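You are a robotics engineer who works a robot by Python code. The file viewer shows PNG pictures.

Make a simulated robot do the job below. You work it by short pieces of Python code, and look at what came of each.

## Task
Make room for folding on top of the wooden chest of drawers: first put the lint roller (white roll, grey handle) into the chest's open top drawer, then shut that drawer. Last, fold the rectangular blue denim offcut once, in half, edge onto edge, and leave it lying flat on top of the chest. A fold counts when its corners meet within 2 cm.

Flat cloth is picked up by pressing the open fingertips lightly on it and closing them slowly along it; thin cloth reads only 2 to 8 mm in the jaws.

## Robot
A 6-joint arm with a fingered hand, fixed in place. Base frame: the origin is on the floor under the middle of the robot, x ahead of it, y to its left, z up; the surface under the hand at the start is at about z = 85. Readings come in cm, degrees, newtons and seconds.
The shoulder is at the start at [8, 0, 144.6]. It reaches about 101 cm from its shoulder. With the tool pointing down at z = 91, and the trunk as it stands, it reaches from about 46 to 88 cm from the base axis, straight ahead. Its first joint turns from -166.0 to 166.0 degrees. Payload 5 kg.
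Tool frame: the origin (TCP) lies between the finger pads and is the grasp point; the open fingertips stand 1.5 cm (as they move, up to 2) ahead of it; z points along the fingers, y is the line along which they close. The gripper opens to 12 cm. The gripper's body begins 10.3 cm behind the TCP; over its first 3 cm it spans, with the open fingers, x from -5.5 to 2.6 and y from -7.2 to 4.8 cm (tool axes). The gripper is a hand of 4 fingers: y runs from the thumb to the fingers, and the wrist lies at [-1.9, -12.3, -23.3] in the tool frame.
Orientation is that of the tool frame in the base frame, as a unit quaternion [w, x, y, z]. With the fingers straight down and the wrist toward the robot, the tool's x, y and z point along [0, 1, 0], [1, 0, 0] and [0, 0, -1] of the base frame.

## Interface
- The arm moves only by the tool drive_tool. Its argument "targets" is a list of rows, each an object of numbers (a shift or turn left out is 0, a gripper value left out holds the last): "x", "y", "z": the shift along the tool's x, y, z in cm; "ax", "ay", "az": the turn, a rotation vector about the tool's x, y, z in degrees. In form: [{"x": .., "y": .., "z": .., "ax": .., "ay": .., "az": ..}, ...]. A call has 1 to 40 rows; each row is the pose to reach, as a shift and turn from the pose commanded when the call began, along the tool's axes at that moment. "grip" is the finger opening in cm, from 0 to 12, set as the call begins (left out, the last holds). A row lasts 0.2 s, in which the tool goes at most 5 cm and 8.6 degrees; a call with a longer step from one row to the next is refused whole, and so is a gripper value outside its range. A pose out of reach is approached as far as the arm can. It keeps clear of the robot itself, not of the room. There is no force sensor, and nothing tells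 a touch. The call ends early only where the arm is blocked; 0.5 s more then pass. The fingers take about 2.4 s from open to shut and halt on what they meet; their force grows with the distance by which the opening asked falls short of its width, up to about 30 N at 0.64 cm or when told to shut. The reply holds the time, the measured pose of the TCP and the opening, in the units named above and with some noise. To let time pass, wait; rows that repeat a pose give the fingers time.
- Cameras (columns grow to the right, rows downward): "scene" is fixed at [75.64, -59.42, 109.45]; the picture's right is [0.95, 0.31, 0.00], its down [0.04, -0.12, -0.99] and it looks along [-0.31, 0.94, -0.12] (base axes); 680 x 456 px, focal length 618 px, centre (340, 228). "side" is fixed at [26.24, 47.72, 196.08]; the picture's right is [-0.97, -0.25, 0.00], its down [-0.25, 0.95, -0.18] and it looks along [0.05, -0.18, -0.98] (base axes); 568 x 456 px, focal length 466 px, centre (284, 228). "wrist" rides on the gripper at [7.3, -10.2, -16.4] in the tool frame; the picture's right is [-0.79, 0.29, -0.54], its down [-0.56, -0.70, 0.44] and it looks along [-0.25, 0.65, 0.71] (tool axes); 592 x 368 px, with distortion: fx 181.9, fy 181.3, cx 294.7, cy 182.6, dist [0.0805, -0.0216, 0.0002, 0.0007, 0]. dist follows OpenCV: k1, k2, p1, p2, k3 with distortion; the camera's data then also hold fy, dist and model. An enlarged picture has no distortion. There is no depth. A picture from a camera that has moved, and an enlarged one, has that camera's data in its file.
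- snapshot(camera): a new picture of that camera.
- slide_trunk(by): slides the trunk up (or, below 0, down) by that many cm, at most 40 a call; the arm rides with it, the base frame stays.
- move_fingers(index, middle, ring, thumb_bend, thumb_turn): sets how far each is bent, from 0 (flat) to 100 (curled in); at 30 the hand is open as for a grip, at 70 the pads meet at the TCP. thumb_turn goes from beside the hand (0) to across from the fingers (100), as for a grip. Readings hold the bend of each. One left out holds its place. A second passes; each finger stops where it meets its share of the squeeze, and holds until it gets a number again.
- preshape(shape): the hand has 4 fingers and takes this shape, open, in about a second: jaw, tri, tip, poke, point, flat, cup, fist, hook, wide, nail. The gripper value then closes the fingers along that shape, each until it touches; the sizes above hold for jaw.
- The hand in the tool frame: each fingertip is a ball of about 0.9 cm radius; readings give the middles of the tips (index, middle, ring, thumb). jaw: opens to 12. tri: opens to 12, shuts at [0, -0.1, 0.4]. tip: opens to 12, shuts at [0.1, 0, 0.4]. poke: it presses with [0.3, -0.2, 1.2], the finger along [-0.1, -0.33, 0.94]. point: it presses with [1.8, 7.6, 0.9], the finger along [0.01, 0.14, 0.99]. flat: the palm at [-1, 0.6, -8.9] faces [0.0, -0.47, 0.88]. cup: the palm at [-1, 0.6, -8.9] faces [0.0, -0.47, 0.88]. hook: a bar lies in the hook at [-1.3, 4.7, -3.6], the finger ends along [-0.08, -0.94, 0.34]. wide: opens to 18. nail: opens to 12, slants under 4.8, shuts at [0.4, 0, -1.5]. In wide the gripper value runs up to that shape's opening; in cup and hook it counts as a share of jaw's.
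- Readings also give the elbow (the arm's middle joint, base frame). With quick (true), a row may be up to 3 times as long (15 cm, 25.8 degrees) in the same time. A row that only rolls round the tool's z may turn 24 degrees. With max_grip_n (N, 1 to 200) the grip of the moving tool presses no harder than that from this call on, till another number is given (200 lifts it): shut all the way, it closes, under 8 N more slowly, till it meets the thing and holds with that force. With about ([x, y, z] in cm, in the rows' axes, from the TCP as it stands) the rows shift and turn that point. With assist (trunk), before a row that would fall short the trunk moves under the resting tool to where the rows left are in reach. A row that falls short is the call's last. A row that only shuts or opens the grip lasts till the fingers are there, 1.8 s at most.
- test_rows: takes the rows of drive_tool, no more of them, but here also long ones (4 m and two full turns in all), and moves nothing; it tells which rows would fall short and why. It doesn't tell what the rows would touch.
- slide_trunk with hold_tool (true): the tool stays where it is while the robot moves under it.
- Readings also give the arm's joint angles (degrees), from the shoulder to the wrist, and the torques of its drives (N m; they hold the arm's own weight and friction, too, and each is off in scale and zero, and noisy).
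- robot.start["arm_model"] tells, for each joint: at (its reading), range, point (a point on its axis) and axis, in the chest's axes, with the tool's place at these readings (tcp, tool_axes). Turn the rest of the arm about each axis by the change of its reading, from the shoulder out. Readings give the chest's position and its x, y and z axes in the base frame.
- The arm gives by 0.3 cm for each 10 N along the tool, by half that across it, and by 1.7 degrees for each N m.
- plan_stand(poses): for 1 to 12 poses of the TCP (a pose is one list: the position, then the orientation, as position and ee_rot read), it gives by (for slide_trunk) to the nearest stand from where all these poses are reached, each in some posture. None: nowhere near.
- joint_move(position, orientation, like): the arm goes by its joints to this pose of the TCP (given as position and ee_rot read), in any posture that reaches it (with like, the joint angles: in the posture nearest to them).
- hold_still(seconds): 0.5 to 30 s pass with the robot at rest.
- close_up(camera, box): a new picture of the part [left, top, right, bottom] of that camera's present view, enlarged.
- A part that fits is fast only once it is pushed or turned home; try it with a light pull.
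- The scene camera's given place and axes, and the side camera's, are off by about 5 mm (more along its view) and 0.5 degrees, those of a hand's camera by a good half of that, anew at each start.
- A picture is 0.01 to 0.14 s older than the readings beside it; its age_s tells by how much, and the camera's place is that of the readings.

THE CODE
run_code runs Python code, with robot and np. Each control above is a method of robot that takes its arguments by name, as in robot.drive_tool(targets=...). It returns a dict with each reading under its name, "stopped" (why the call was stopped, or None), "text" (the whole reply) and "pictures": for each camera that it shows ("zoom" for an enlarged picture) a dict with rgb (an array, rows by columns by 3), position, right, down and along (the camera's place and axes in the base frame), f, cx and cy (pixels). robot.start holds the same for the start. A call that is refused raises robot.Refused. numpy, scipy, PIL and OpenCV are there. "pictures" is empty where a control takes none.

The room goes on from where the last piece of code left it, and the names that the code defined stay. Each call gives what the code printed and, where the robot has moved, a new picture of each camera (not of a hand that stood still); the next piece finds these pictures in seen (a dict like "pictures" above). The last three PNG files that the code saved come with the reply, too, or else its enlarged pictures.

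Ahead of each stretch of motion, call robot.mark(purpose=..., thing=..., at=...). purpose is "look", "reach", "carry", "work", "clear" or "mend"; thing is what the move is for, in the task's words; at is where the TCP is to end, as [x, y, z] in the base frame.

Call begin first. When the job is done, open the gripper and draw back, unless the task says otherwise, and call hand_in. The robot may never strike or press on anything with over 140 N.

Request:
begin()

```text
The code runs in /workdir/runs/start0.
clock: 0.0
position: [58.19, 41.51, 114.3]
ee_rot: [0.0, 0.707, 0.707, 0.001]
width: 11.98
shape: jaw
bend: [30.0, 30.0, 30.0, 30.0, 97.0]
fingertips: [[0.86, 6.8, 0.41], [-1.47, 6.91, 0.54], [-3.55, 6.92, 0.05], [0.04, -6.94, 0.18]]
joint angles: [-46.3, 39.2, 0.0, 97.6, -27.1, -107.3, 31.2]
joint torques: [-0.2, 24.19, -0.09, 3.17, -0.59, 1.41, -0.2]
elbow: [27.78, 20.94, 115.65]
trunk travel left (down, up): [-72.5, 11.5]
chest position: [0.01, 0.05, 144.56]
chest axes: [[1.0, 0.0004, -0.0001], [-0.0004, 1.0, -0.0002], [0.0001, 0.0002, 1.0]]
at 0 s; pictures: scene, wrist, side
```

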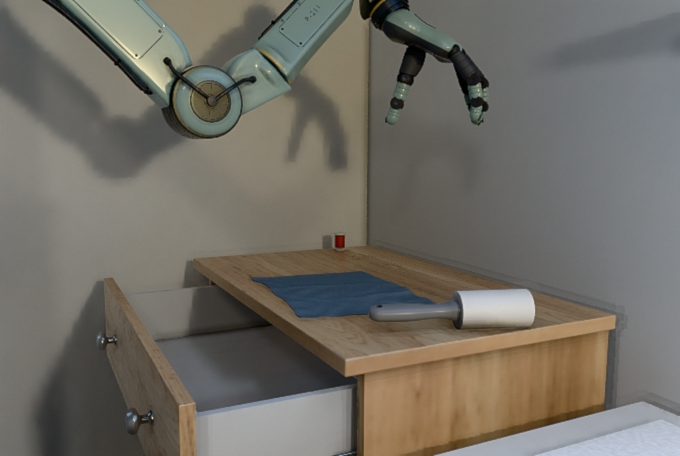

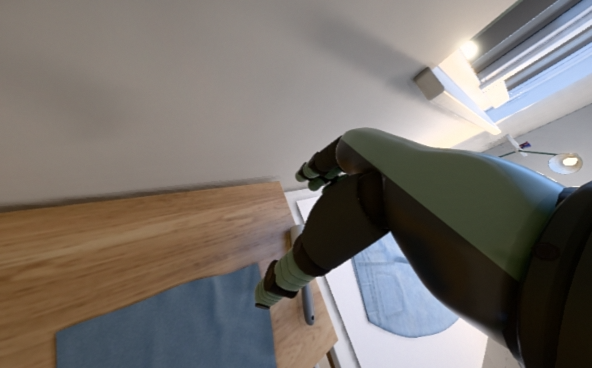

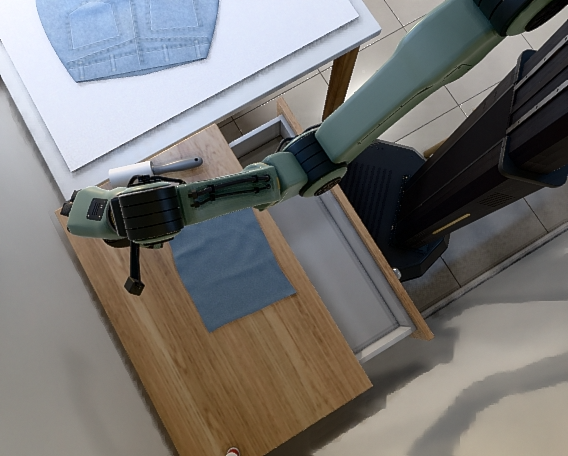

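```python
import json
print({k:v for k,v in robot.start.items() if k not in ('pictures','text')})
for c,p in robot.start['pictures'].items():
    print(c,{k:v for k,v in p.items() if k!='rgb'})
from PIL import Image
for c,p in robot.start['pictures'].items():
    im=Image.fromarray(p['rgb']); im.resize((im.width*2,im.height*2),Image.LANCZOS).save(f'{c}0.png')
```

```text
{'stopped': None, 'clock': 0.0, 'position': [58.19, 41.51, 114.3], 'ee_rot': [0.0, 0.707, 0.707, 0.001], 'width': 11.98, 'shape': 'jaw', 'bend': [30.0, 30.0, 30.0, 30.0, 97.0], 'fingertips': [[0.86, 6.8, 0.41], [-1.47, 6.91, 0.54], [-3.55, 6.92, 0.05], [0.04, -6.94, 0.18]], 'joint angles': [-46.3, 39.2, 0.0, 97.6, -27.1, -107.3, 31.2], 'joint torques': [-0.2, 24.19, -0.09, 3.17, -0.59, 1.41, -0.2], 'elbow': [27.78, 20.94, 115.65], 'trunk travel left (down, up)': [-72.5, 11.5], 'chest position': [0.01, 0.05, 144.56], 'chest axes': [[1.0, 0.0004, -0.0001], [-0.0004, 1.0, -0.0002], [0.0001, 0.0002, 1.0]], 'arm_model': {'at': [-46.29, 39.21, 0.0, 97.65, -27.1, -107.34, 31.18], 'range': [[-164.0, 164.0], [-66.0, 124.0], [0.0, 0.0], [2.0, 147.0], [-164.0, 164.0], [-115.0, 115.0], [-172.0, 172.0]], 'point': [[7.99, -0.02, 10.51], [7.99, -0.02, 0.01], [13.32, 5.56, -9.46], [27.85, 20.75, -29.09], [34.94, 28.17, -23.8], [45.86, 39.59, -6.93], [50.07, 39.59, -12.52]], 'axis': [[0.0001, 0.0002, -1.0], [0.7228, -0.691, 0.0], [0.0, 0.0, 0.0], [0.7228, -0.691, 0.0], [0.4725, 0.4942, 0.7297], [0.4138, -0.8555, 0.3114], [0.6019, 0.0004, -0.7986]], 'slides': [False, False, False, False, False, False, False], 'tcp': [58.15, 41.54, -30.23], 'tool_axes': [[-0.0004, 1.0, 0.0003], [1.0, 0.0004, 0.0001], [0.0001, 0.0003, -1.0]]}}
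scene {'position': array([ 75.64, -59.42, 109.45]), 'right': array([0.9491, 0.3148, 0.    ]), 'down': array([ 0.0384, -0.1156, -0.9925]), 'along': array([-0.3125,  0.9421, -0.1218]), 'f': 618.0, 'cx': 340.0, 'cy': 228.0, 'age_s': 0.115}
wrist {'position': array([ 47.93,  48.89, 130.6 ]), 'right': array([ 0.2904, -0.7897,  0.5404]), 'down': array([-0.6995, -0.5605, -0.4432]), 'along': array([ 0.6529, -0.2493, -0.7152]), 'f': 181.9, 'cx': 294.7, 'cy': 182.6, 'fy': 181.3, 'dist': array([ 0.0805, -0.0216,  0.0002,  0.0007,  0.    ]), 'model': 'radial', 'age_s': 0.033}
side {'position': array([ 26.24,  47.72, 196.08]), 'right': array([-0.968 , -0.2509,  0.    ]), 'down': array([-0.2466,  0.9515, -0.1839]), 'along': array([ 0.0461, -0.178 , -0.9829]), 'f': 466.5, 'cx': 284.0, 'cy': 228.0, 'age_s': 0.054}
at 0 s; pictures: scene0.png, wrist0.png, side0.png
```

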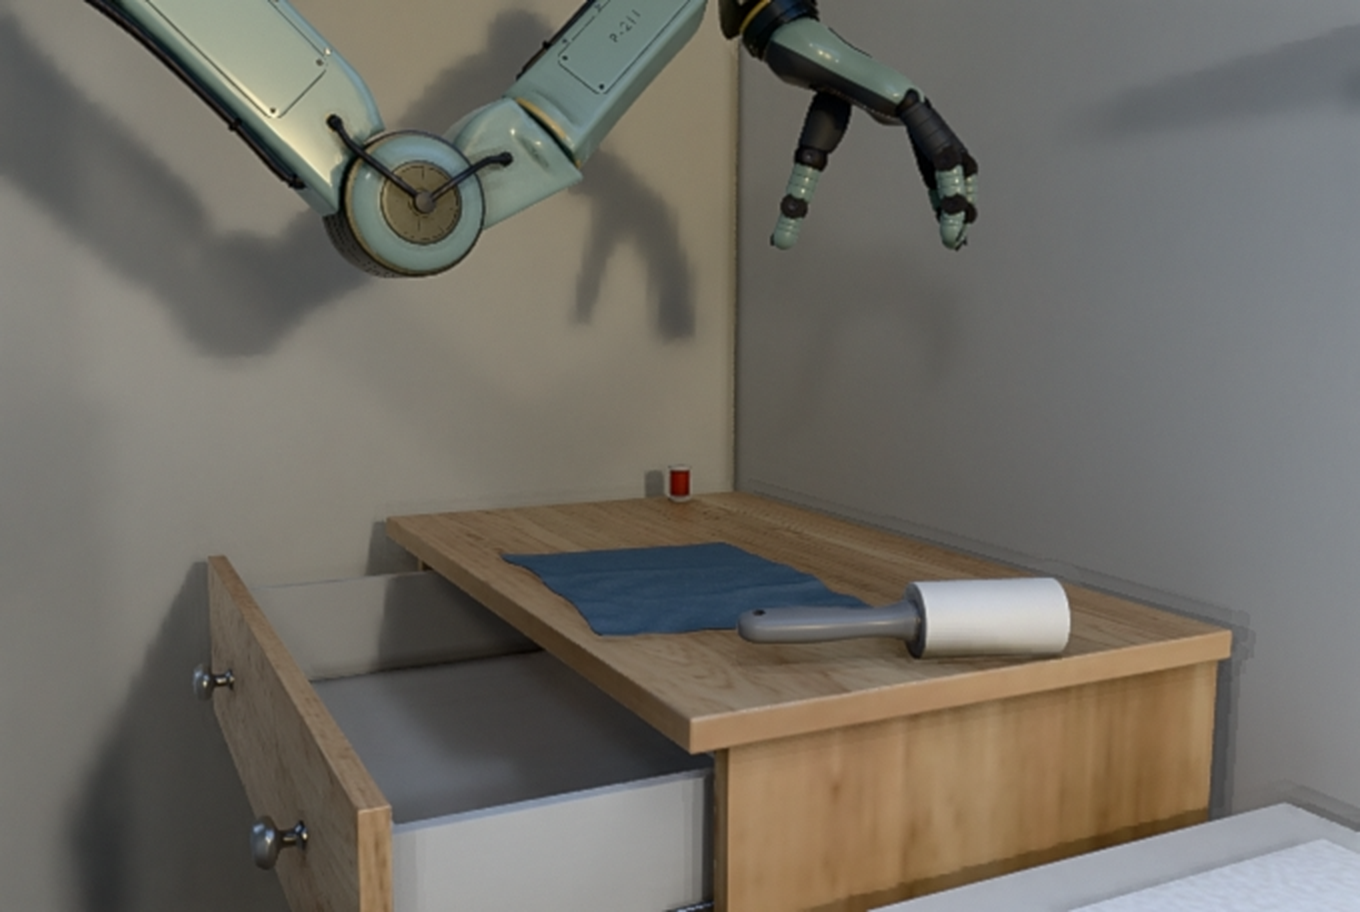

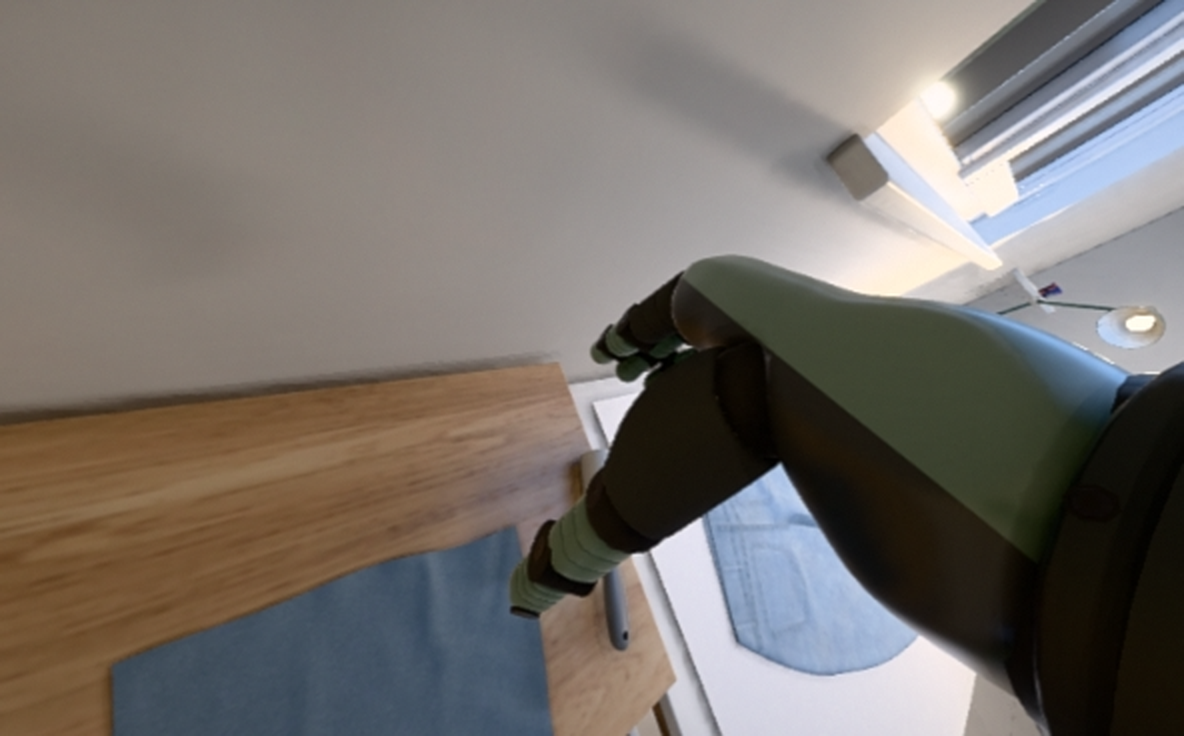

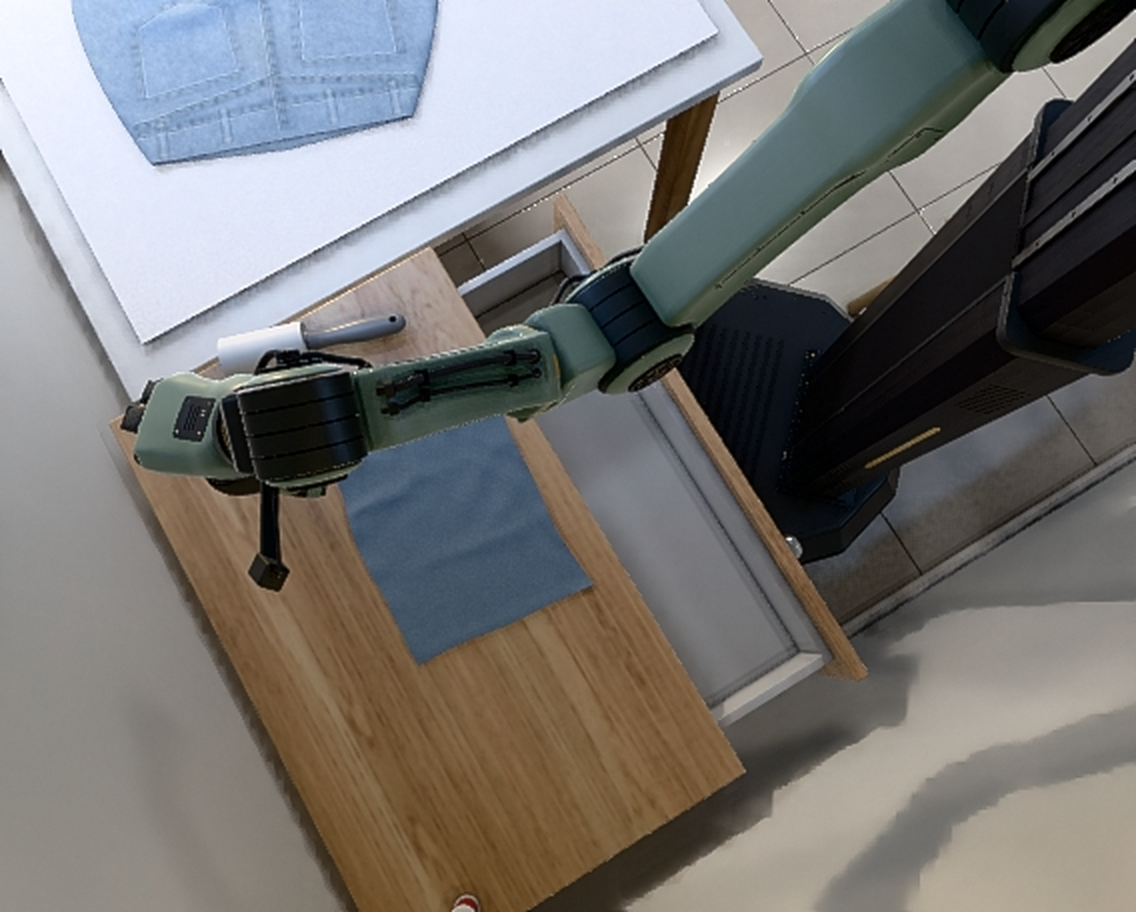

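```python
import cv2
from scipy.spatial.transform import Rotation as Rot
def ray(p,u,v):
    if 'dist' in p and p.get('dist') is not None and np.any(np.array(p['dist'])!=0):
        K=np.array([[p['f'],0,p['cx']],[0,p.get('fy',p['f']),p['cy']],[0,0,1.]])
        x,y=cv2.undistortPointsIter(np.array([[[u,v]]],float),K,np.array(p['dist'],float),None,None,(3,100,1e-9))[0,0]
    else:
        x=(u-p['cx'])/p['f']; y=(v-p['cy'])/p.get('fy',p['f'])
    d=x*np.array(p['right'])+y*np.array(p['down'])+np.array(p['along'])
    return np.array(p['position'],float), d/np.linalg.norm(d)
def onz(p,u,v,z):
    o,d=ray(p,u,v); return o+d*(z-o[2])/d[2]
def tri(*obs):
    A=np.zeros((3,3));b=np.zeros(3);rs=[]
    for p,u,v in obs:
        o,d=ray(p,u,v); M=np.eye(3)-np.outer(d,d); A+=M;b+=M@o; rs.append((o,M))
    X=np.linalg.solve(A,b)
    return X,[float(np.linalg.norm(M@(X-o))) for o,M in rs]
def proj(p,X):
    X=np.array(X,float)-np.array(p['position'])
    x,y,z=X@np.array(p['right']),X@np.array(p['down']),X@np.array(p['along'])
    x/=z;y/=z
    if 'dist' in p and p.get('dist') is not None:
        k1,k2,p1,p2,k3=p['dist']; r2=x*x+y*y; s=1+k1*r2+k2*r2*r2+k3*r2**3
        x,y=x*s+2*p1*x*y+p2*(r2+2*x*x), y*s+p1*(r2+2*y*y)+2*p2*x*y
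    return np.array([p['f']*x+p['cx'],p.get('fy',p['f'])*y+p['cy']])
np.set_printoptions(precision=2,suppress=True)
S0=robot.start['pictures']
z1=robot.close_up(camera='scene',box=[340,260,560,360])['pictures']['zoom']
z2=robot.close_up(camera='side',box=[80,110,240,230])['pictures']['zoom']
z3=robot.close_up(camera='scene',box=[230,240,450,340])['pictures']['zoom']
for z in (z1,z2,z3): print(z['rgb'].shape,{k:v for k,v in z.items() if k!='rgb'})
```

```text
(456, 680, 3) {'position': array([ 75.64, -59.42, 109.45]), 'right': array([0.95, 0.31, 0.  ]), 'down': array([ 0.04, -0.12, -0.99]), 'along': array([-0.31,  0.94, -0.12]), 'f': 1910.1, 'cx': 0.0, 'cy': -25.5, 'age_s': 0.115}
(456, 568, 3) {'position': array([ 26.24,  47.72, 196.08]), 'right': array([-0.97, -0.25,  0.  ]), 'down': array([-0.25,  0.95, -0.18]), 'along': array([ 0.05, -0.18, -0.98]), 'f': 1655.9, 'cx': 724.2, 'cy': 433.9, 'age_s': 0.054}
(456, 680, 3) {'position': array([ 75.64, -59.42, 109.45]), 'right': array([0.95, 0.31, 0.  ]), 'down': array([ 0.04, -0.12, -0.99]), 'along': array([-0.31,  0.94, -0.12]), 'f': 1910.1, 'cx': 340.0, 'cy': 36.4, 'age_s': 0.115}
at 0 s; pictures: 002_zoom.png, 003_zoom.png, 004_zoom.png
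```

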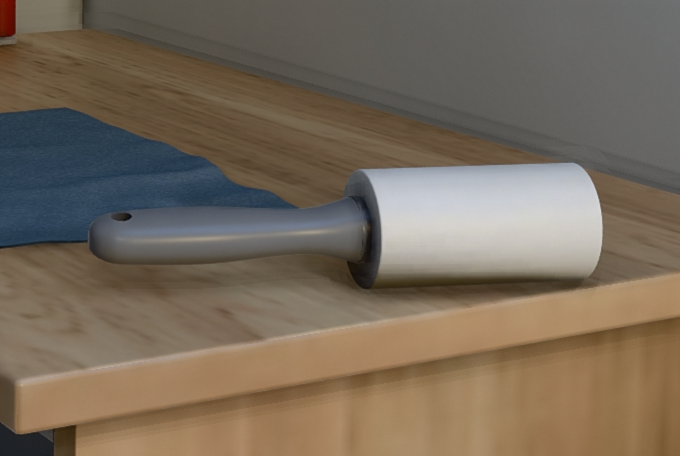

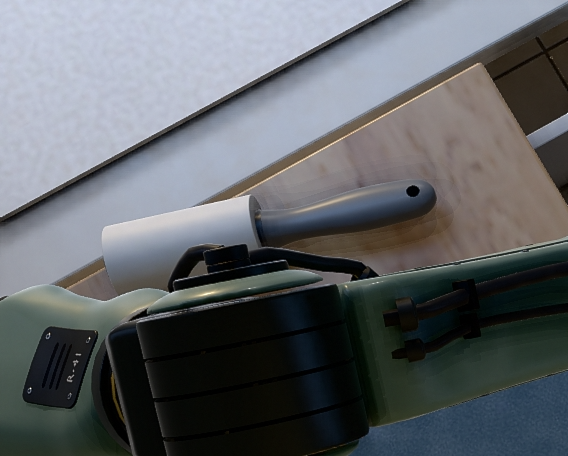

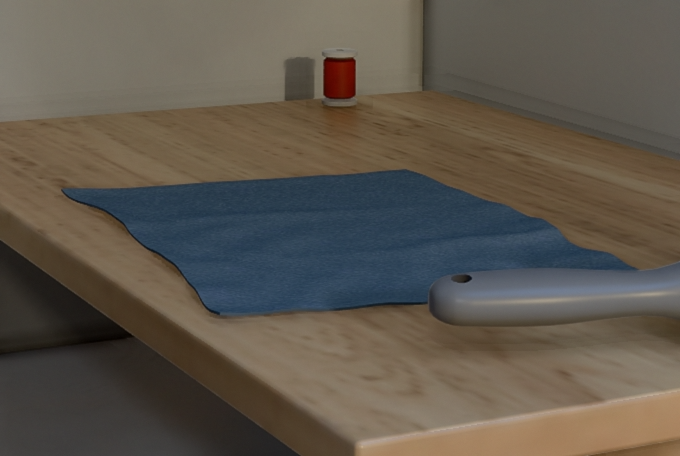

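```python
z4=robot.close_up(camera='scene',box=[80,240,260,360])['pictures']['zoom']
z5=robot.close_up(camera='side',box=[280,250,450,400])['pictures']['zoom']
z6=robot.close_up(camera='scene',box=[110,330,380,456])['pictures']['zoom']
```

```text
at 0 s; pictures: 005_zoom.png, 006_zoom.png, 007_zoom.png
```

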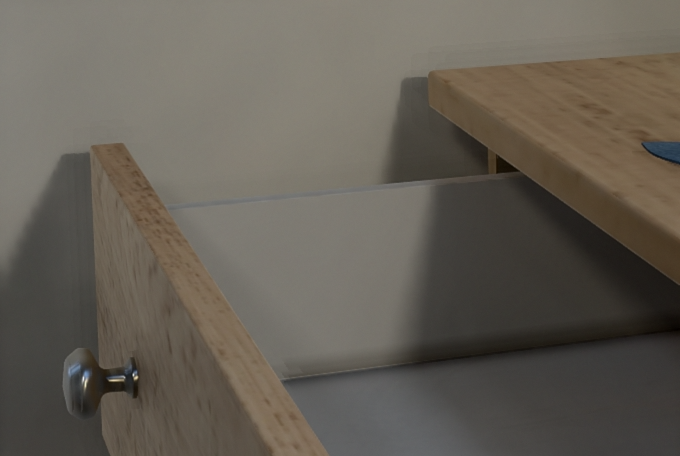

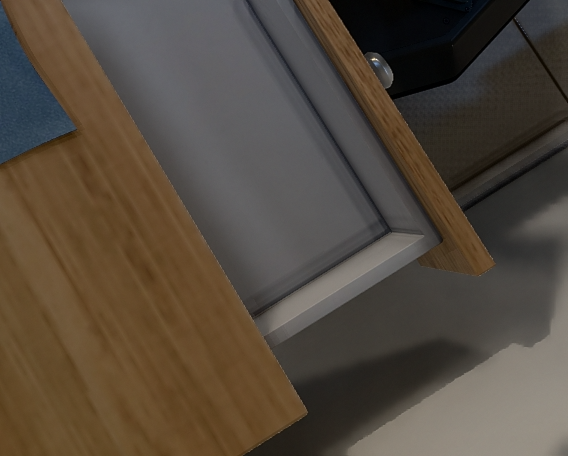

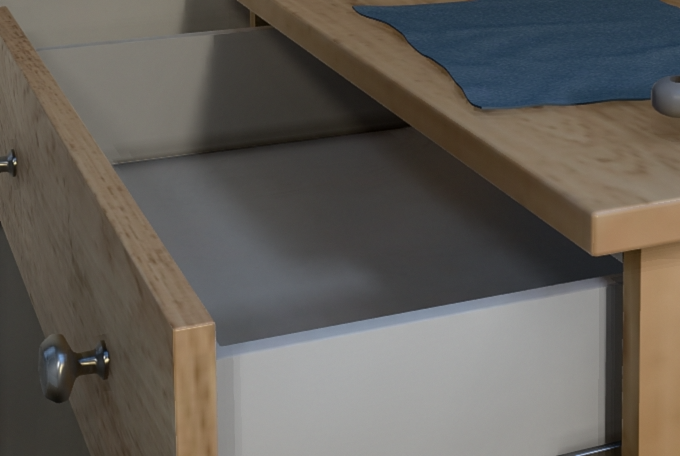

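```python
z7=robot.close_up(camera='side',box=[200,80,330,190])['pictures']['zoom']
z8=robot.close_up(camera='side',box=[150,190,320,345])['pictures']['zoom']
z9=robot.close_up(camera='wrist',box=[30,160,370,368])['pictures']['zoom']
```

```text
at 0 s; pictures: 008_zoom.png, 009_zoom.png, 010_zoom.png
```

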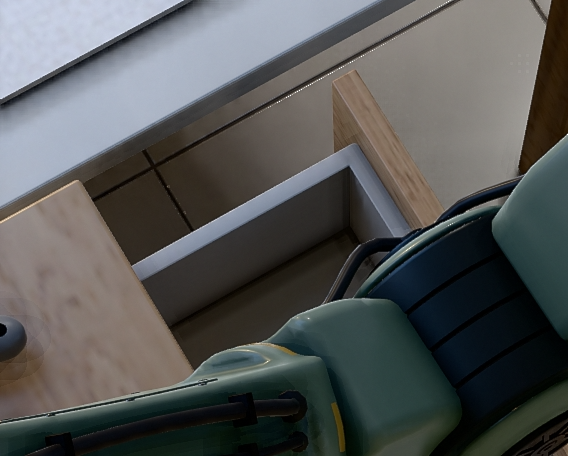

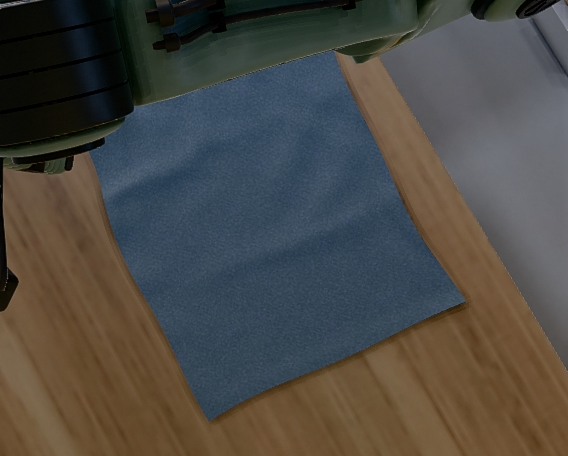

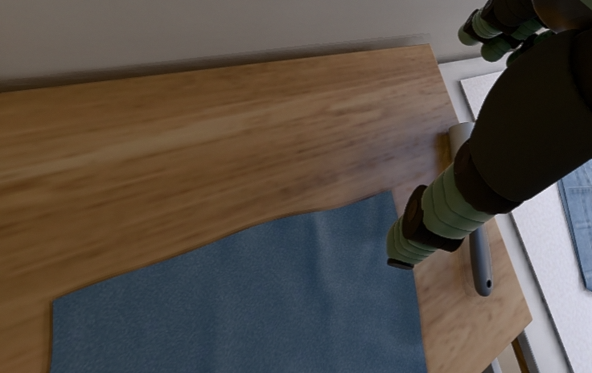

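```python
sc,sd,wr=S0['scene'],S0['side'],S0['wrist']
P={}
def T(n,*o):
    X,e=tri(*o); P[n]=X; print(n,X,np.round(e,2)); return X
T('top_front_near',(z6,593,212),(z7,79,180))
T('top_front_near3',(z6,593,212),(z7,79,180),(z9,532,320))
T('top_front_far',(z4,429,71),(z5,308,412))
T('top_back_near',(sc,615.5,315.5),(sd,55,212))
T('top_back_near3',(sc,615.5,315.5),(sd,55,212),(z9,429,43))
T('dr_near_out',(z6,174,329),(z7,355,69))
T('dr_near_in',(z6,215,322),(z7,334,81))
T('dr_far_out',(z4,91,146),(z5,495,265))
T('dr_far_in',(z4,124,144),(z5,478,276))
T('hole',(z1,121,216),(z2,413,190))
T('hole3',(z1,121,216),(z2,413,190),(z9,488,285))
T('cl_far_front',(z3,62,189),(z8,466,302))
T('cl_far_back',(z3,407,170),(z8,211,420))
T('cl_far_back3',(z3,407,170),(z8,211,420),(z9,52,300))
T('knob_far',(z4,80,383),(z5,378,71))
for n,(p,u,v) in dict(cl_near_front=(z3,217,314),cl_near_back_w=(z9,390,190),cl_far_back_w=(z9,52,300)).items():
    print(n,onz(p,u,v,85.2))
```

```text
top_front_near [54.65  6.17 85.79] [0.1 0.1]
top_front_near3 [54.58  6.46 85.54] [0.17 0.39 0.41]
top_front_far [ 2.9  57.74 86.24] [0.05 0.05]
top_back_near [86.22 37.82 85.52] [0.01 0.01]
top_back_near3 [86.2  38.09 85.35] [0.12 0.3  0.34]
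dr_near_out [40.57 -6.26 83.31] [0.17 0.17]
dr_near_in [41.7  -5.11 83.3 ] [0.09 0.09]
dr_far_out [-9.36 43.66 83.73] [0.17 0.17]
dr_far_in [-8.21 44.83 83.7 ] [0.12 0.12]
hole [55.65 17.45 89.41] [0.09 0.09]
hole3 [55.51 17.79 89.19] [0.12 0.44 0.46]
cl_far_front [24.58 41.93 86.48] [0.07 0.07]
cl_far_back [41.8  55.85 86.1 ] [0.11 0.11]
cl_far_back3 [41.75 56.11 86.09] [0.09 0.3  0.28]
knob_far [ 0.72 30.02 75.5 ] [0.24 0.24]
cl_near_front [42.09 23.07 85.2 ]
cl_near_back_w [60.85 34.09 85.2 ]
cl_far_back_w [41.58 56.54 85.2 ]
at 0 s; pictures: none, as the robot has not moved
```

```python
AM=robot.start['arm_model']
q0=np.array(AM['at']); PT=np.array(AM['point']); AX=np.array(AM['axis']); RG=np.array(AM['range'])
TCP0=np.array(AM['tcp']); R0=np.array(AM['tool_axes']).T
u_,s_,vt_=np.linalg.svd(R0); R0=u_@vt_
def fk(q,cz=144.56,full=False):
    R=np.eye(3); t=np.zeros(3); pts=[]
    for i in range(7):
        pts.append(R@PT[i]+t+[0,0,cz])
        if i==2: continue
        a=AX[i]/np.linalg.norm(AX[i])
        Ri=Rot.from_rotvec(a*np.radians(q[i]-q0[i])).as_matrix()
        t=R@(PT[i]-Ri@PT[i])+t; R=R@Ri
    p=R@TCP0+t+[0,0,cz]
    return (p,R@R0,np.array(pts)) if full else (p,R@R0)
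from scipy.optimize import least_squares
IDX=[0,1,3,4,5,6]
def ik(p,R,qi=None,cz=144.56,lim=True):
    qi=q0.copy() if qi is None else np.array(qi,float)
    def f(x):
        q=np.zeros(7); q[IDX]=x
        pp,RR=fk(q,cz)
        return np.r_[pp-p,np.degrees(Rot.from_matrix(RR@R.T).as_rotvec())*0.5]
    lo,hi=(RG[IDX,0],RG[IDX,1]) if lim else (np.full(6,-400.),np.full(6,400.))
    r=least_squares(f,np.clip(qi[IDX],lo+1e-3,hi-1e-3),bounds=(lo,hi))
    q=np.zeros(7); q[IDX]=r.x
    return q,float(np.linalg.norm(r.fun))
def Rdown(yaw,pitch=0,roll=0):
    # tool y heading = yaw; pitch>0 leans the fingers toward tool +y; roll>0 leans the fingers toward tool +x
    c,s=np.cos(np.radians(yaw)),np.sin(np.radians(yaw))
    R=np.array([[-s,c,0],[c,s,0],[0,0,-1.]]).T
    return R@Rot.from_euler('x',-pitch,degrees=True).as_matrix()@Rot.from_euler('y',roll,degrees=True).as_matrix()
def quat(R):
    x,y,z,w=Rot.from_matrix(R).as_quat(); return [float(w),float(x),float(y),float(z)]
def q2R(q): return Rot.from_quat([q[1],q[2],q[3],q[0]]).as_matrix()
U=np.array([1,1,0])/2**.5; V=np.array([-1,1,0])/2**.5
def uv(p): return np.array([p@U,p@V,p[2]])
def xy(u,v,z): return u*U+v*V+np.array([0,0,z])
for n,p in P.items(): print(n,uv(p))
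# roller
T('h_end',(z1,89,238),(z2,437,195))
T('h_root',(z1,360,229),(z2,258,226))
print('roll end',onz(z1,588,220,88.2),onz(z2,107,262,88.2))
T('floor_corner_far',(z4,270,381),(z5,389,231))
print(uv(P['floor_corner_far']))
T('box_near_corner',(z6,216,350),(z7,356,143)); print(uv(P['box_near_corner']))
# fingertips as seen
p0=np.array(robot.start['position']); Rs=q2R(robot.start['ee_rot'])
for ft in robot.start['fingertips']:
    X=p0+Rs@np.array(ft); print(X,proj(sc,X),proj(sd,X),proj(z9,X))
za=robot.close_up(camera='scene',box=[370,60,500,140])['pictures']['zoom']
im=za['rgb'].copy()
for ft in robot.start['fingertips']:
    X=p0+Rs@np.array(ft); c=proj(za,X); r=0.9*za['f']/((X-za['position'])@za['along'])
    cv2.circle(im,tuple(int(round(a)) for a in c),int(r),(255,0,0),1)
Image.fromarray(im).save('a.png')
```

```text
top_front_near [ 43.01 -34.28  85.79]
top_front_near3 [ 43.16 -34.02  85.54]
top_front_far [42.88 38.78 86.24]
top_back_near [ 87.71 -34.22  85.52]
top_back_near3 [ 87.88 -34.02  85.35]
dr_near_out [ 24.26 -33.11  83.31]
dr_near_in [ 25.88 -33.1   83.3 ]
dr_far_out [24.25 37.49 83.73]
dr_far_in [25.89 37.51 83.7 ]
hole [ 51.69 -27.01  89.41]
hole3 [ 51.83 -26.68  89.19]
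cl_far_front [47.03 12.27 86.48]
cl_far_back [69.05  9.94 86.1 ]
cl_far_back3 [69.2  10.16 86.09]
knob_far [21.74 20.72 75.5 ]
h_end [54.29 17.11 88.41] [0.04 0.04]
h_root [65.2  22.26 88.48] [0.22 0.22]
roll end [74.33 27.85 88.2 ] [74.65 27.21 88.2 ]
floor_corner_far [-1.68 44.01 71.6 ] [2.27 2.27]
[29.93 32.3  71.6 ]
box_near_corner [39.81 -2.46 80.72] [0.12 0.12]
[ 26.41 -29.89  80.72]
[ 64.99  42.37 113.9 ] [477.38 124.08] [ 81.96 230.61] [471.71  34.76]
[ 65.1   40.04 113.77] [476.5 124.3] [ 85.94 218.27] [494.64  51.81]
[ 65.11  37.96 114.25] [475.19 120.49] [ 88.54 206.75] [518.97  63.93]
[ 51.25  41.55 114.11] [392.24 123.76] [156.35 245.1 ] [412.33 236.78]
at 0 s; pictures: a.png
```

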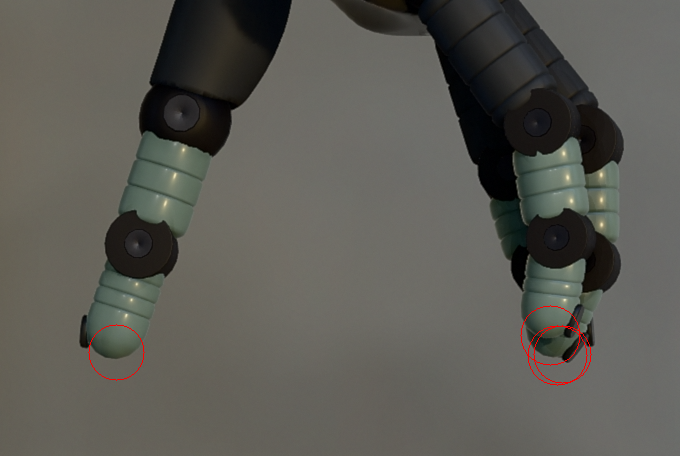

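```python
def adj(p,x):
    R=Rot.from_rotvec(np.radians(x[3:6])).as_matrix()
    o=dict(p); o['position']=np.array(p['position'])+x[:3]
    for k in ('right','down','along'): o[k]=R@np.array(p[k])
    return o
# observations: name -> list of (cam id, pic, u, v)
OBS={
'tfn':[(0,z6,593,212),(1,z7,79,180),(2,z9,532,320)],
'tff':[(0,z4,429,71),(1,z5,308,412)],
'tbn':[(0,sc,615.5,315.5),(1,sd,55,212),(2,z9,429,43)],
'dno':[(0,z6,174,329),(1,z7,355,69)],
'dni':[(0,z6,215,322),(1,z7,334,81)],
'dfo':[(0,z4,91,146),(1,z5,495,265)],
'dfi':[(0,z4,124,144),(1,z5,478,276)],
'hole':[(0,z1,121,216),(1,z2,413,190),(2,z9,488,285)],
'cff':[(0,z3,62,189),(1,z8,466,302)],
'cfb':[(0,z3,407,170),(1,z8,211,420),(2,z9,52,300)],
}
fts=[p0+Rs@np.array(ft) for ft in robot.start['fingertips']]
KNOWN=[(0,za,115,330,fts[3]),(0,za,549,313,fts[2]),(2,z9,414,242,fts[3])]
def bundle():
    names=list(OBS)
    X0=np.array([tri(*[(o[1],o[2],o[3]) for o in OBS[n]])[0] for n in names])
    def f(x):
        C=x[:18].reshape(3,6); X=dict(zip(names,x[18:].reshape(-1,3))); r=[]
        for n in names:
            for c,p,u,v in OBS[n]:
                r+=list((proj(adj(p,C[c]),X[n])-[u,v])/(2.0 if p['f']>700 or c==2 else 1.0))
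        for c,p,u,v,Xk in KNOWN: r+=list((proj(adj(p,C[c]),Xk)-[u,v])/(4. if c==0 else 10))
        r+=list(C[0]/[.4,.6,.4,.4,.4,.4])+list(C[1]/[.4,.4,.7,.4,.4,.4])+list(C[2]/[.25,.25,.25,.25,.25,.25])
        r+=[(X['tfn'][2]-X['tff'][2])/.05,(X['tfn'][2]-X['tbn'][2])/.05,(X['dno'][2]-X['dfo'][2])/.05,(X['tfn'][2]-85)/.5]
        return np.array(r)
    r=least_squares(f,np.r_[np.zeros(18),X0.ravel()])
    return r.x[:18].reshape(3,6),dict(zip(names,r.x[18:].reshape(-1,3))),r
CC,XX,res=bundle()
print(CC,res.cost)
for n,X in XX.items(): print(n,X,uv(X))
A=lambda p,c: adj(p,CC[c])
def onplane(p,u,v,n,d0):
    o,d=ray(p,u,v); return o+d*(d0-o@n)/(d@n)
print('box top far inner',uv(tri((A(z5,1),424,235),(A(z4,0),152,211))[0]))
for pt in [(285,380),(680,330),(167,209),(520,176)]: print(pt,uv(onplane(A(z4,0),*pt,V,33.2)))
for pt,z in [((389,231),70),((424,235),80.2),((442,241),80.2)]: print(pt,uv(onz(A(z5,1),*pt,z)))
for pt,z in [((350,228),70),((350,165),80.2),((356,143),80.2)]: print(pt,uv(onz(A(z7,1),*pt,z)))
he=tri((A(z1,0),89,238),(A(z2,1),437,195))[0]; hr=tri((A(z1,0),360,229),(A(z2,1),258,226))[0]
re1=onz(A(z1,0),588,220,hr[2]); re2=onz(A(z2,1),107,262,hr[2]); print(he,hr,re1,re2, tri((A(z1,0),588,220),(A(z2,1),107,262)))
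print('knobs',uv(tri((A(z4,0),80,383),(A(z5,1),378,71))[0]),uv(onplane(A(z6,0),57,369,U,21.6)))
```

```text
[[ 0.12  0.17 -0.3  -0.15 -0.32  0.05]
 [-0.03  0.09  0.29  0.28  0.08 -0.13]
 [ 0.13  0.    0.01 -0.04 -0.09 -0.02]] 2.9708123675185547
tfn [54.67  6.5  85.05] [ 43.25 -34.07  85.05]
tff [ 2.47 58.6  85.05] [43.18 39.69 85.05]
tbn [86.42 38.21 85.04] [ 88.13 -34.09  85.04]
dno [40.45 -5.95 82.52] [ 24.4  -32.81  82.52]
dni [41.63 -4.78 82.53] [ 26.05 -32.82  82.53]
dfo [-9.94 44.39 82.52] [24.36 38.42 82.52]
dfi [-8.77 45.59 82.48] [26.03 38.44 82.48]
hole [55.67 17.8  88.71] [ 51.95 -26.77  88.71]
cff [24.41 42.52 85.5 ] [47.33 12.8  85.5 ]
cfb [41.8  56.53 85.2 ] [69.53 10.42 85.2 ]
box top far inner [27.07 34.2  79.49]
(285, 380) [33.32 33.2  69.57]
(680, 330) [56.2 33.2 69.5]
(167, 209) [27.5 33.2 79.8]
(520, 176) [46.72 33.2  79.75]
(389, 231) [27.7  33.85 70.  ]
(424, 235) [27.45 34.04 80.2 ]
(442, 241) [26.46 35.17 80.2 ]
(350, 228) [ 27.64 -28.18  70.  ]
(350, 165) [ 27.48 -28.33  80.2 ]
(356, 143) [ 26.39 -29.41  80.2 ]
[54.32 17.46 87.71] [65.29 22.62 87.83] [74.5  27.32 87.83] [74.64 27.62 87.83] (array([74.57, 27.61, 87.79]), [0.08231015473746654, 0.08231015473744967])
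knobs [21.87 21.46 74.32] [ 21.6  -17.97  75.24]
at 0 s; pictures: none, as the robot has not moved
```

```python
rng=np.random.default_rng(0)
def allik(p,R,cz=144.56,n=14):
    out=[]
    for i in range(n):
        qi=q0.copy() if i==0 else np.array([rng.uniform(-110,20),rng.uniform(-20,100),0,rng.uniform(20,140),rng.uniform(-160,160),rng.uniform(-110,110),rng.uniform(-170,170)])
        q,e=ik(p,R,qi,cz)
        if e<0.05 and not any(np.abs(q-o).max()<2 for o in out): out.append(q)
    return out
np.set_printoptions(precision=1,suppress=True,linewidth=160)
print('carcass front',uv(onplane(A(z6,0),623,300,V,-32.8)),uv(onplane(A(z4,0),488,160,V,38.4)))
G=np.array([69.5,24.9,88.0])
for cz in (144.56,155):
  for yaw in (-63.4,116.6):
    for q in allik(G,Rdown(yaw),cz): print('grasp',cz,yaw,q,fk(q,cz,True)[2][3])
for cz in (135,144.56,155):
  for v in (-15,0,10,20):
    for z in (72.5,92):
      for yaw in (45,):
        s=allik(xy(35,v,z),Rdown(yaw),cz,8)
        for q in s: print('place',cz,v,z,yaw,q,fk(q,cz,True)[2][3])
        if not s: print('place',cz,v,z,'none')
```

```text
carcass front [ 45.5 -32.8  80. ] [46.2 38.4 79.7]
grasp 144.56 -63.4 [-32.8  44.    0.   41.3 -36.7 -90.   97.8] [ 34.1  16.8 117.9]
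grasp 144.56 -63.4 [-32.8  43.9   0.   41.4 143.2  90.  -82.2] [ 34.1  16.8 117.9]
place 135 -15 72.5 45 [-11.6 -25.1   0.  120.4  21.5 -64.8 -37.3] [-5.5 -2.8 96.5]
place 135 -15 72.5 45 [ -11.5  -25.1    0.   120.4 -158.5   64.8  142.6] [-5.5 -2.8 96.5]
place 135 -15 92 none
place 135 0 72.5 45 [-57.3 -29.5   0.  122.9  -8.8 -57.3  14.7] [ -1.  -14.1  97.7]
place 135 0 92 none
place 135 10 72.5 45 [-83.8 -22.9   0.  119.1 -24.1 -67.6  42.4] [  6.7 -12.3  96. ]
place 135 10 72.5 45 [ -83.8  -22.9    0.   119.1  155.9   67.6 -137.6] [  6.7 -12.3  96. ]
place 135 10 92 45 [ -83.8  -12.7    0.   146.8  -22.7 -102.6   27.5] [ 7.4 -5.2 94.4]
place 135 10 92 45 [ -83.8  -12.8    0.   146.8  157.3  102.6 -152.5] [ 7.4 -5.2 94.4]
place 135 20 72.5 45 [-99.3 -12.4   0.  111.2 -30.1 -77.   55.4] [ 8.8 -4.9 94.4]
place 135 20 72.5 45 [ -99.3  -12.4    0.   111.2  149.9   77.  -124.6] [ 8.8 -4.9 94.4]
place 135 20 92 45 [ -99.3   -2.2    0.   136.8  -30.9 -108.1   37.4] [ 7.6  2.3 94.2]
place 135 20 92 45 [ -99.3   -2.2    0.   136.8  149.1  108.1 -142.6] [ 7.6  2.3 94.2]
place 144.56 -15 72.5 45 [-11.6 -23.    0.  102.9  25.4 -50.6 -44.6] [ -4.1  -2.5 105.6]
place 144.56 -15 72.5 45 [ -11.5  -23.     0.   102.9 -154.6   50.6  135.4] [ -4.1  -2.5 105.6]
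place 144.56 -15 92 45 [-11.6 -23.    0.  136.   19.6 -81.4 -30.9] [ -4.1  -2.5 105.6]
place 144.56 -15 92 45 [ -11.5  -23.     0.   136.  -160.4   81.4  149.1] [ -4.1  -2.5 105.6]
place 144.56 0 72.5 45 [-57.3 -27.    0.  105.2 -11.  -42.4  18.1] [ -0.1 -12.7 106.5]
place 144.56 0 92 45 [-57.3 -27.9   0.  138.8  -7.7 -74.7  11.9] [ -0.5 -13.2 106.8]
place 144.56 10 72.5 45 [-83.8 -21.    0.  101.6 -27.9 -53.6  50.2] [  6.8 -10.9 105.2]
place 144.56 10 92 45 [-83.8 -20.7   0.  134.5 -22.3 -83.9  35.2] [  6.8 -10.7 105.1]
place 144.56 20 72.5 45 [-99.3 -11.1   0.   93.9 -33.1 -63.4  64.3] [  8.7  -4.  103.9]
place 144.56 20 92 45 [-99.3  -9.6   0.  125.8 -29.3 -92.1  46.8] [  8.5  -3.  103.8]
place 144.56 20 92 45 [ -99.3   -9.6    0.   125.8  150.7   92.1 -133.2] [  8.5  -3.  103.8]
place 155 -15 72.5 45 [-11.5 -16.6   0.   79.2  34.8 -35.6 -57.3] [  0.2  -1.6 114.9]
place 155 -15 72.5 45 [ -11.5  -16.6    0.    79.2 -145.2   35.6  122.7] [  0.2  -1.6 114.9]
place 155 -15 92 45 [-11.6 -25.    0.  119.6  21.6 -64.  -37.7] [ -5.5  -2.8 116.5]
place 155 0 72.5 45 [-57.3 -20.3   0.   81.7 -17.  -26.   25.3] [  2.3  -8.9 115.5]
place 155 0 72.5 45 [ -57.3  -20.3    0.    81.7  163.    26.  -154.7] [  2.3  -8.9 115.5]
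place 155 0 92 45 [-57.3 -29.5   0.  122.   -8.9 -56.5  14.8] [ -1.  -14.  117.7]
place 155 10 72.5 45 [-83.8 -14.8   0.   77.8 -37.1 -38.7  63.2] [  7.3  -6.6 114.7]
place 155 10 72.5 45 [ -83.8  -14.8    0.    77.8  142.9   38.8 -116.8] [  7.3  -6.6 114.7]
place 155 10 92 45 [-83.8 -22.9   0.  118.2 -24.2 -66.9  42.7] [  6.7 -12.2 116. ]
place 155 20 72.5 45 [-99.3  -5.    0.   69.1 -40.8 -48.3  77.9] [  7.9   0.3 114.1]
place 155 20 92 45 [-99.3 -12.4   0.  110.4 -30.2 -76.3  55.9] [  8.8  -4.9 114.4]
place 155 20 92 45 [ -99.3  -12.4    0.   110.4  149.8   76.3 -124.2] [  8.8  -4.9 114.4]
at 0 s; pictures: none, as the robot has not moved
```

```python
zc=robot.close_up(camera='side',box=[330,30,568,300])['pictures']['zoom']
for pt in [(395,245),(405,180),(447,238),(430,160),(375,140),(410,280)]: print(pt,onz(A(sd,1),*pt,8))
def pose(p,R): return [float(a) for a in p]+quat(R)
for v in (-15,0,10,20):
  for yaw in (25,45,65):
    try:
        r=robot.plan_stand(poses=[pose(xy(35,v,72.5),Rdown(yaw)),pose(xy(35,v,92),Rdown(yaw)),pose(G,Rdown(-63.4))])
        print(v,yaw,r['text'])
    except robot.Refused as e: print(v,yaw,'ref',e)
```

```text
(395, 245) [-10.9  10.2   8. ]
(405, 180) [ -9.3 -17.7   8. ]
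(447, 238) [-30.9   2.1   8. ]
(430, 160) [-17.7 -28.9   8. ]
(375, 140) [  6.7 -31.8   8. ]
(410, 280) [-19.7  22.6   8. ]
-15 25 by: None
-15 45 by: None
-15 65 by: None
0 25 by: None
0 45 by: None
0 65 by: None
10 25 by: -10.0
10 45 by: None
10 65 by: None
20 25 by: None
20 45 by: -10.0
20 65 by: -10.0
at 0 s; pictures: scene, wrist, side, 012_zoom.png
```

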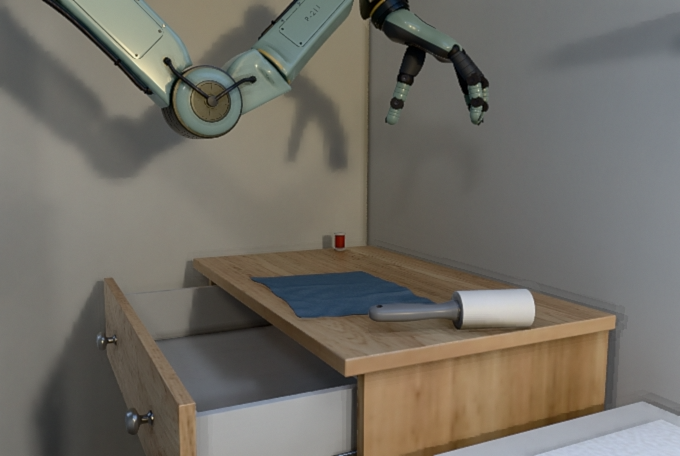

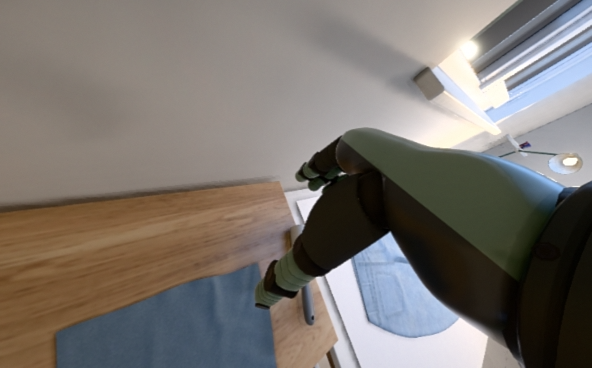

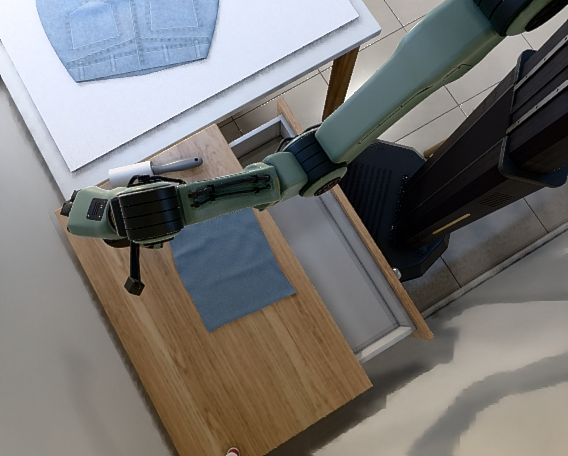

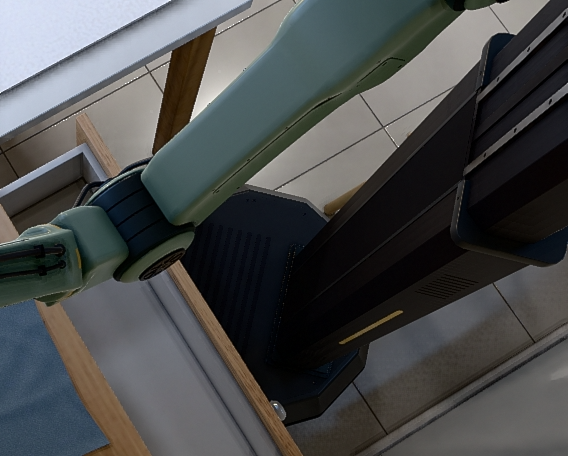

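```python
CMD=[np.array([58.17,41.53,114.32]),Rdown(0)]
def rows_from(poses,base=None):
    pb,Rb=base or CMD
    out=[]
    for p,R in poses:
        d=Rb.T@(np.array(p)-pb); a=np.degrees(Rot.from_matrix(Rb.T@R).as_rotvec())
        out.append(dict(x=float(d[0]),y=float(d[1]),z=float(d[2]),ax=float(a[0]),ay=float(a[1]),az=float(a[2])))
    return out
def test(poses,**k):
    try:
        r=robot.test_rows(targets=rows_from(poses),**k); return r['text']
    except robot.Refused as e: return 'REFUSED '+str(e)
pre=[(G+[0,0,10],Rdown(-63.4)),(G,Rdown(-63.4)),(G+[0,0,8],Rdown(-63.4))]
for v in (0,10,15,20,24):
  for yaw in (35,45):
    print(v,yaw,test(pre+[(xy(50,v-8,96),Rdown(yaw-30)),(xy(35,v,92),Rdown(yaw)),(xy(35,v,82),Rdown(yaw)),(xy(35,v,72.5),Rdown(yaw))]))
```

```text
0 35 every row is in reach
fingertips at the last pose, as now bent (base frame): [[29.9, 29.3, 72.1], [31.2, 27.6, 72.0], [32.5, 25.8, 72.5], [19.1, 20.8, 72.3]]
0 45 would fall short: row 5, 6, 7 (row 5: the arm would meet the robot's body; short by 4.4 cm and 8.0 degrees; the last pose is in reach with the trunk moved by 10.0 cm; with assist the robot looks for a place from which the rows are in reach)
fingertips at the last pose, as now bent (base frame): [[29.0, 30.1, 72.1], [30.6, 28.7, 72.0], [32.2, 27.1, 72.5], [19.9, 19.9, 72.3]]
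10 35 every row is in reach
fingertips at the last pose, as now bent (base frame): [[22.8, 36.4, 72.1], [24.1, 34.7, 72.0], [25.4, 32.9, 72.5], [12.0, 27.9, 72.3]]
10 45 every row is in reach
fingertips at the last pose, as now bent (base frame): [[21.9, 37.2, 72.1], [23.5, 35.7, 72.0], [25.1, 34.2, 72.5], [12.8, 27.0, 72.3]]
15 35 every row is in reach
fingertips at the last pose, as now bent (base frame): [[19.2, 39.9, 72.1], [20.6, 38.2, 72.0], [21.9, 36.4, 72.5], [8.5, 31.4, 72.3]]
15 45 every row is in reach
fingertips at the last pose, as now bent (base frame): [[18.4, 40.8, 72.1], [20.0, 39.3, 72.0], [21.6, 37.7, 72.5], [9.3, 30.5, 72.3]]
20 35 every row is in reach
fingertips at the last pose, as now bent (base frame): [[15.7, 43.5, 72.1], [17.1, 41.7, 72.0], [18.3, 39.9, 72.5], [5.0, 34.9, 72.3]]
20 45 every row is in reach
fingertips at the last pose, as now bent (base frame): [[14.8, 44.3, 72.1], [16.5, 42.8, 72.0], [18.0, 41.2, 72.5], [5.7, 34.0, 72.3]]
24 35 every row is in reach
fingertips at the last pose, as now bent (base frame): [[12.9, 46.3, 72.1], [14.2, 44.6, 72.0], [15.5, 42.7, 72.5], [2.1, 37.8, 72.3]]
24 45 every row is in reach
fingertips at the last pose, as now bent (base frame): [[12.0, 47.1, 72.1], [13.6, 45.6, 72.0], [15.2, 44.1, 72.5], [2.9, 36.9, 72.3]]
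at 0 s; pictures: scene, wrist, side
```

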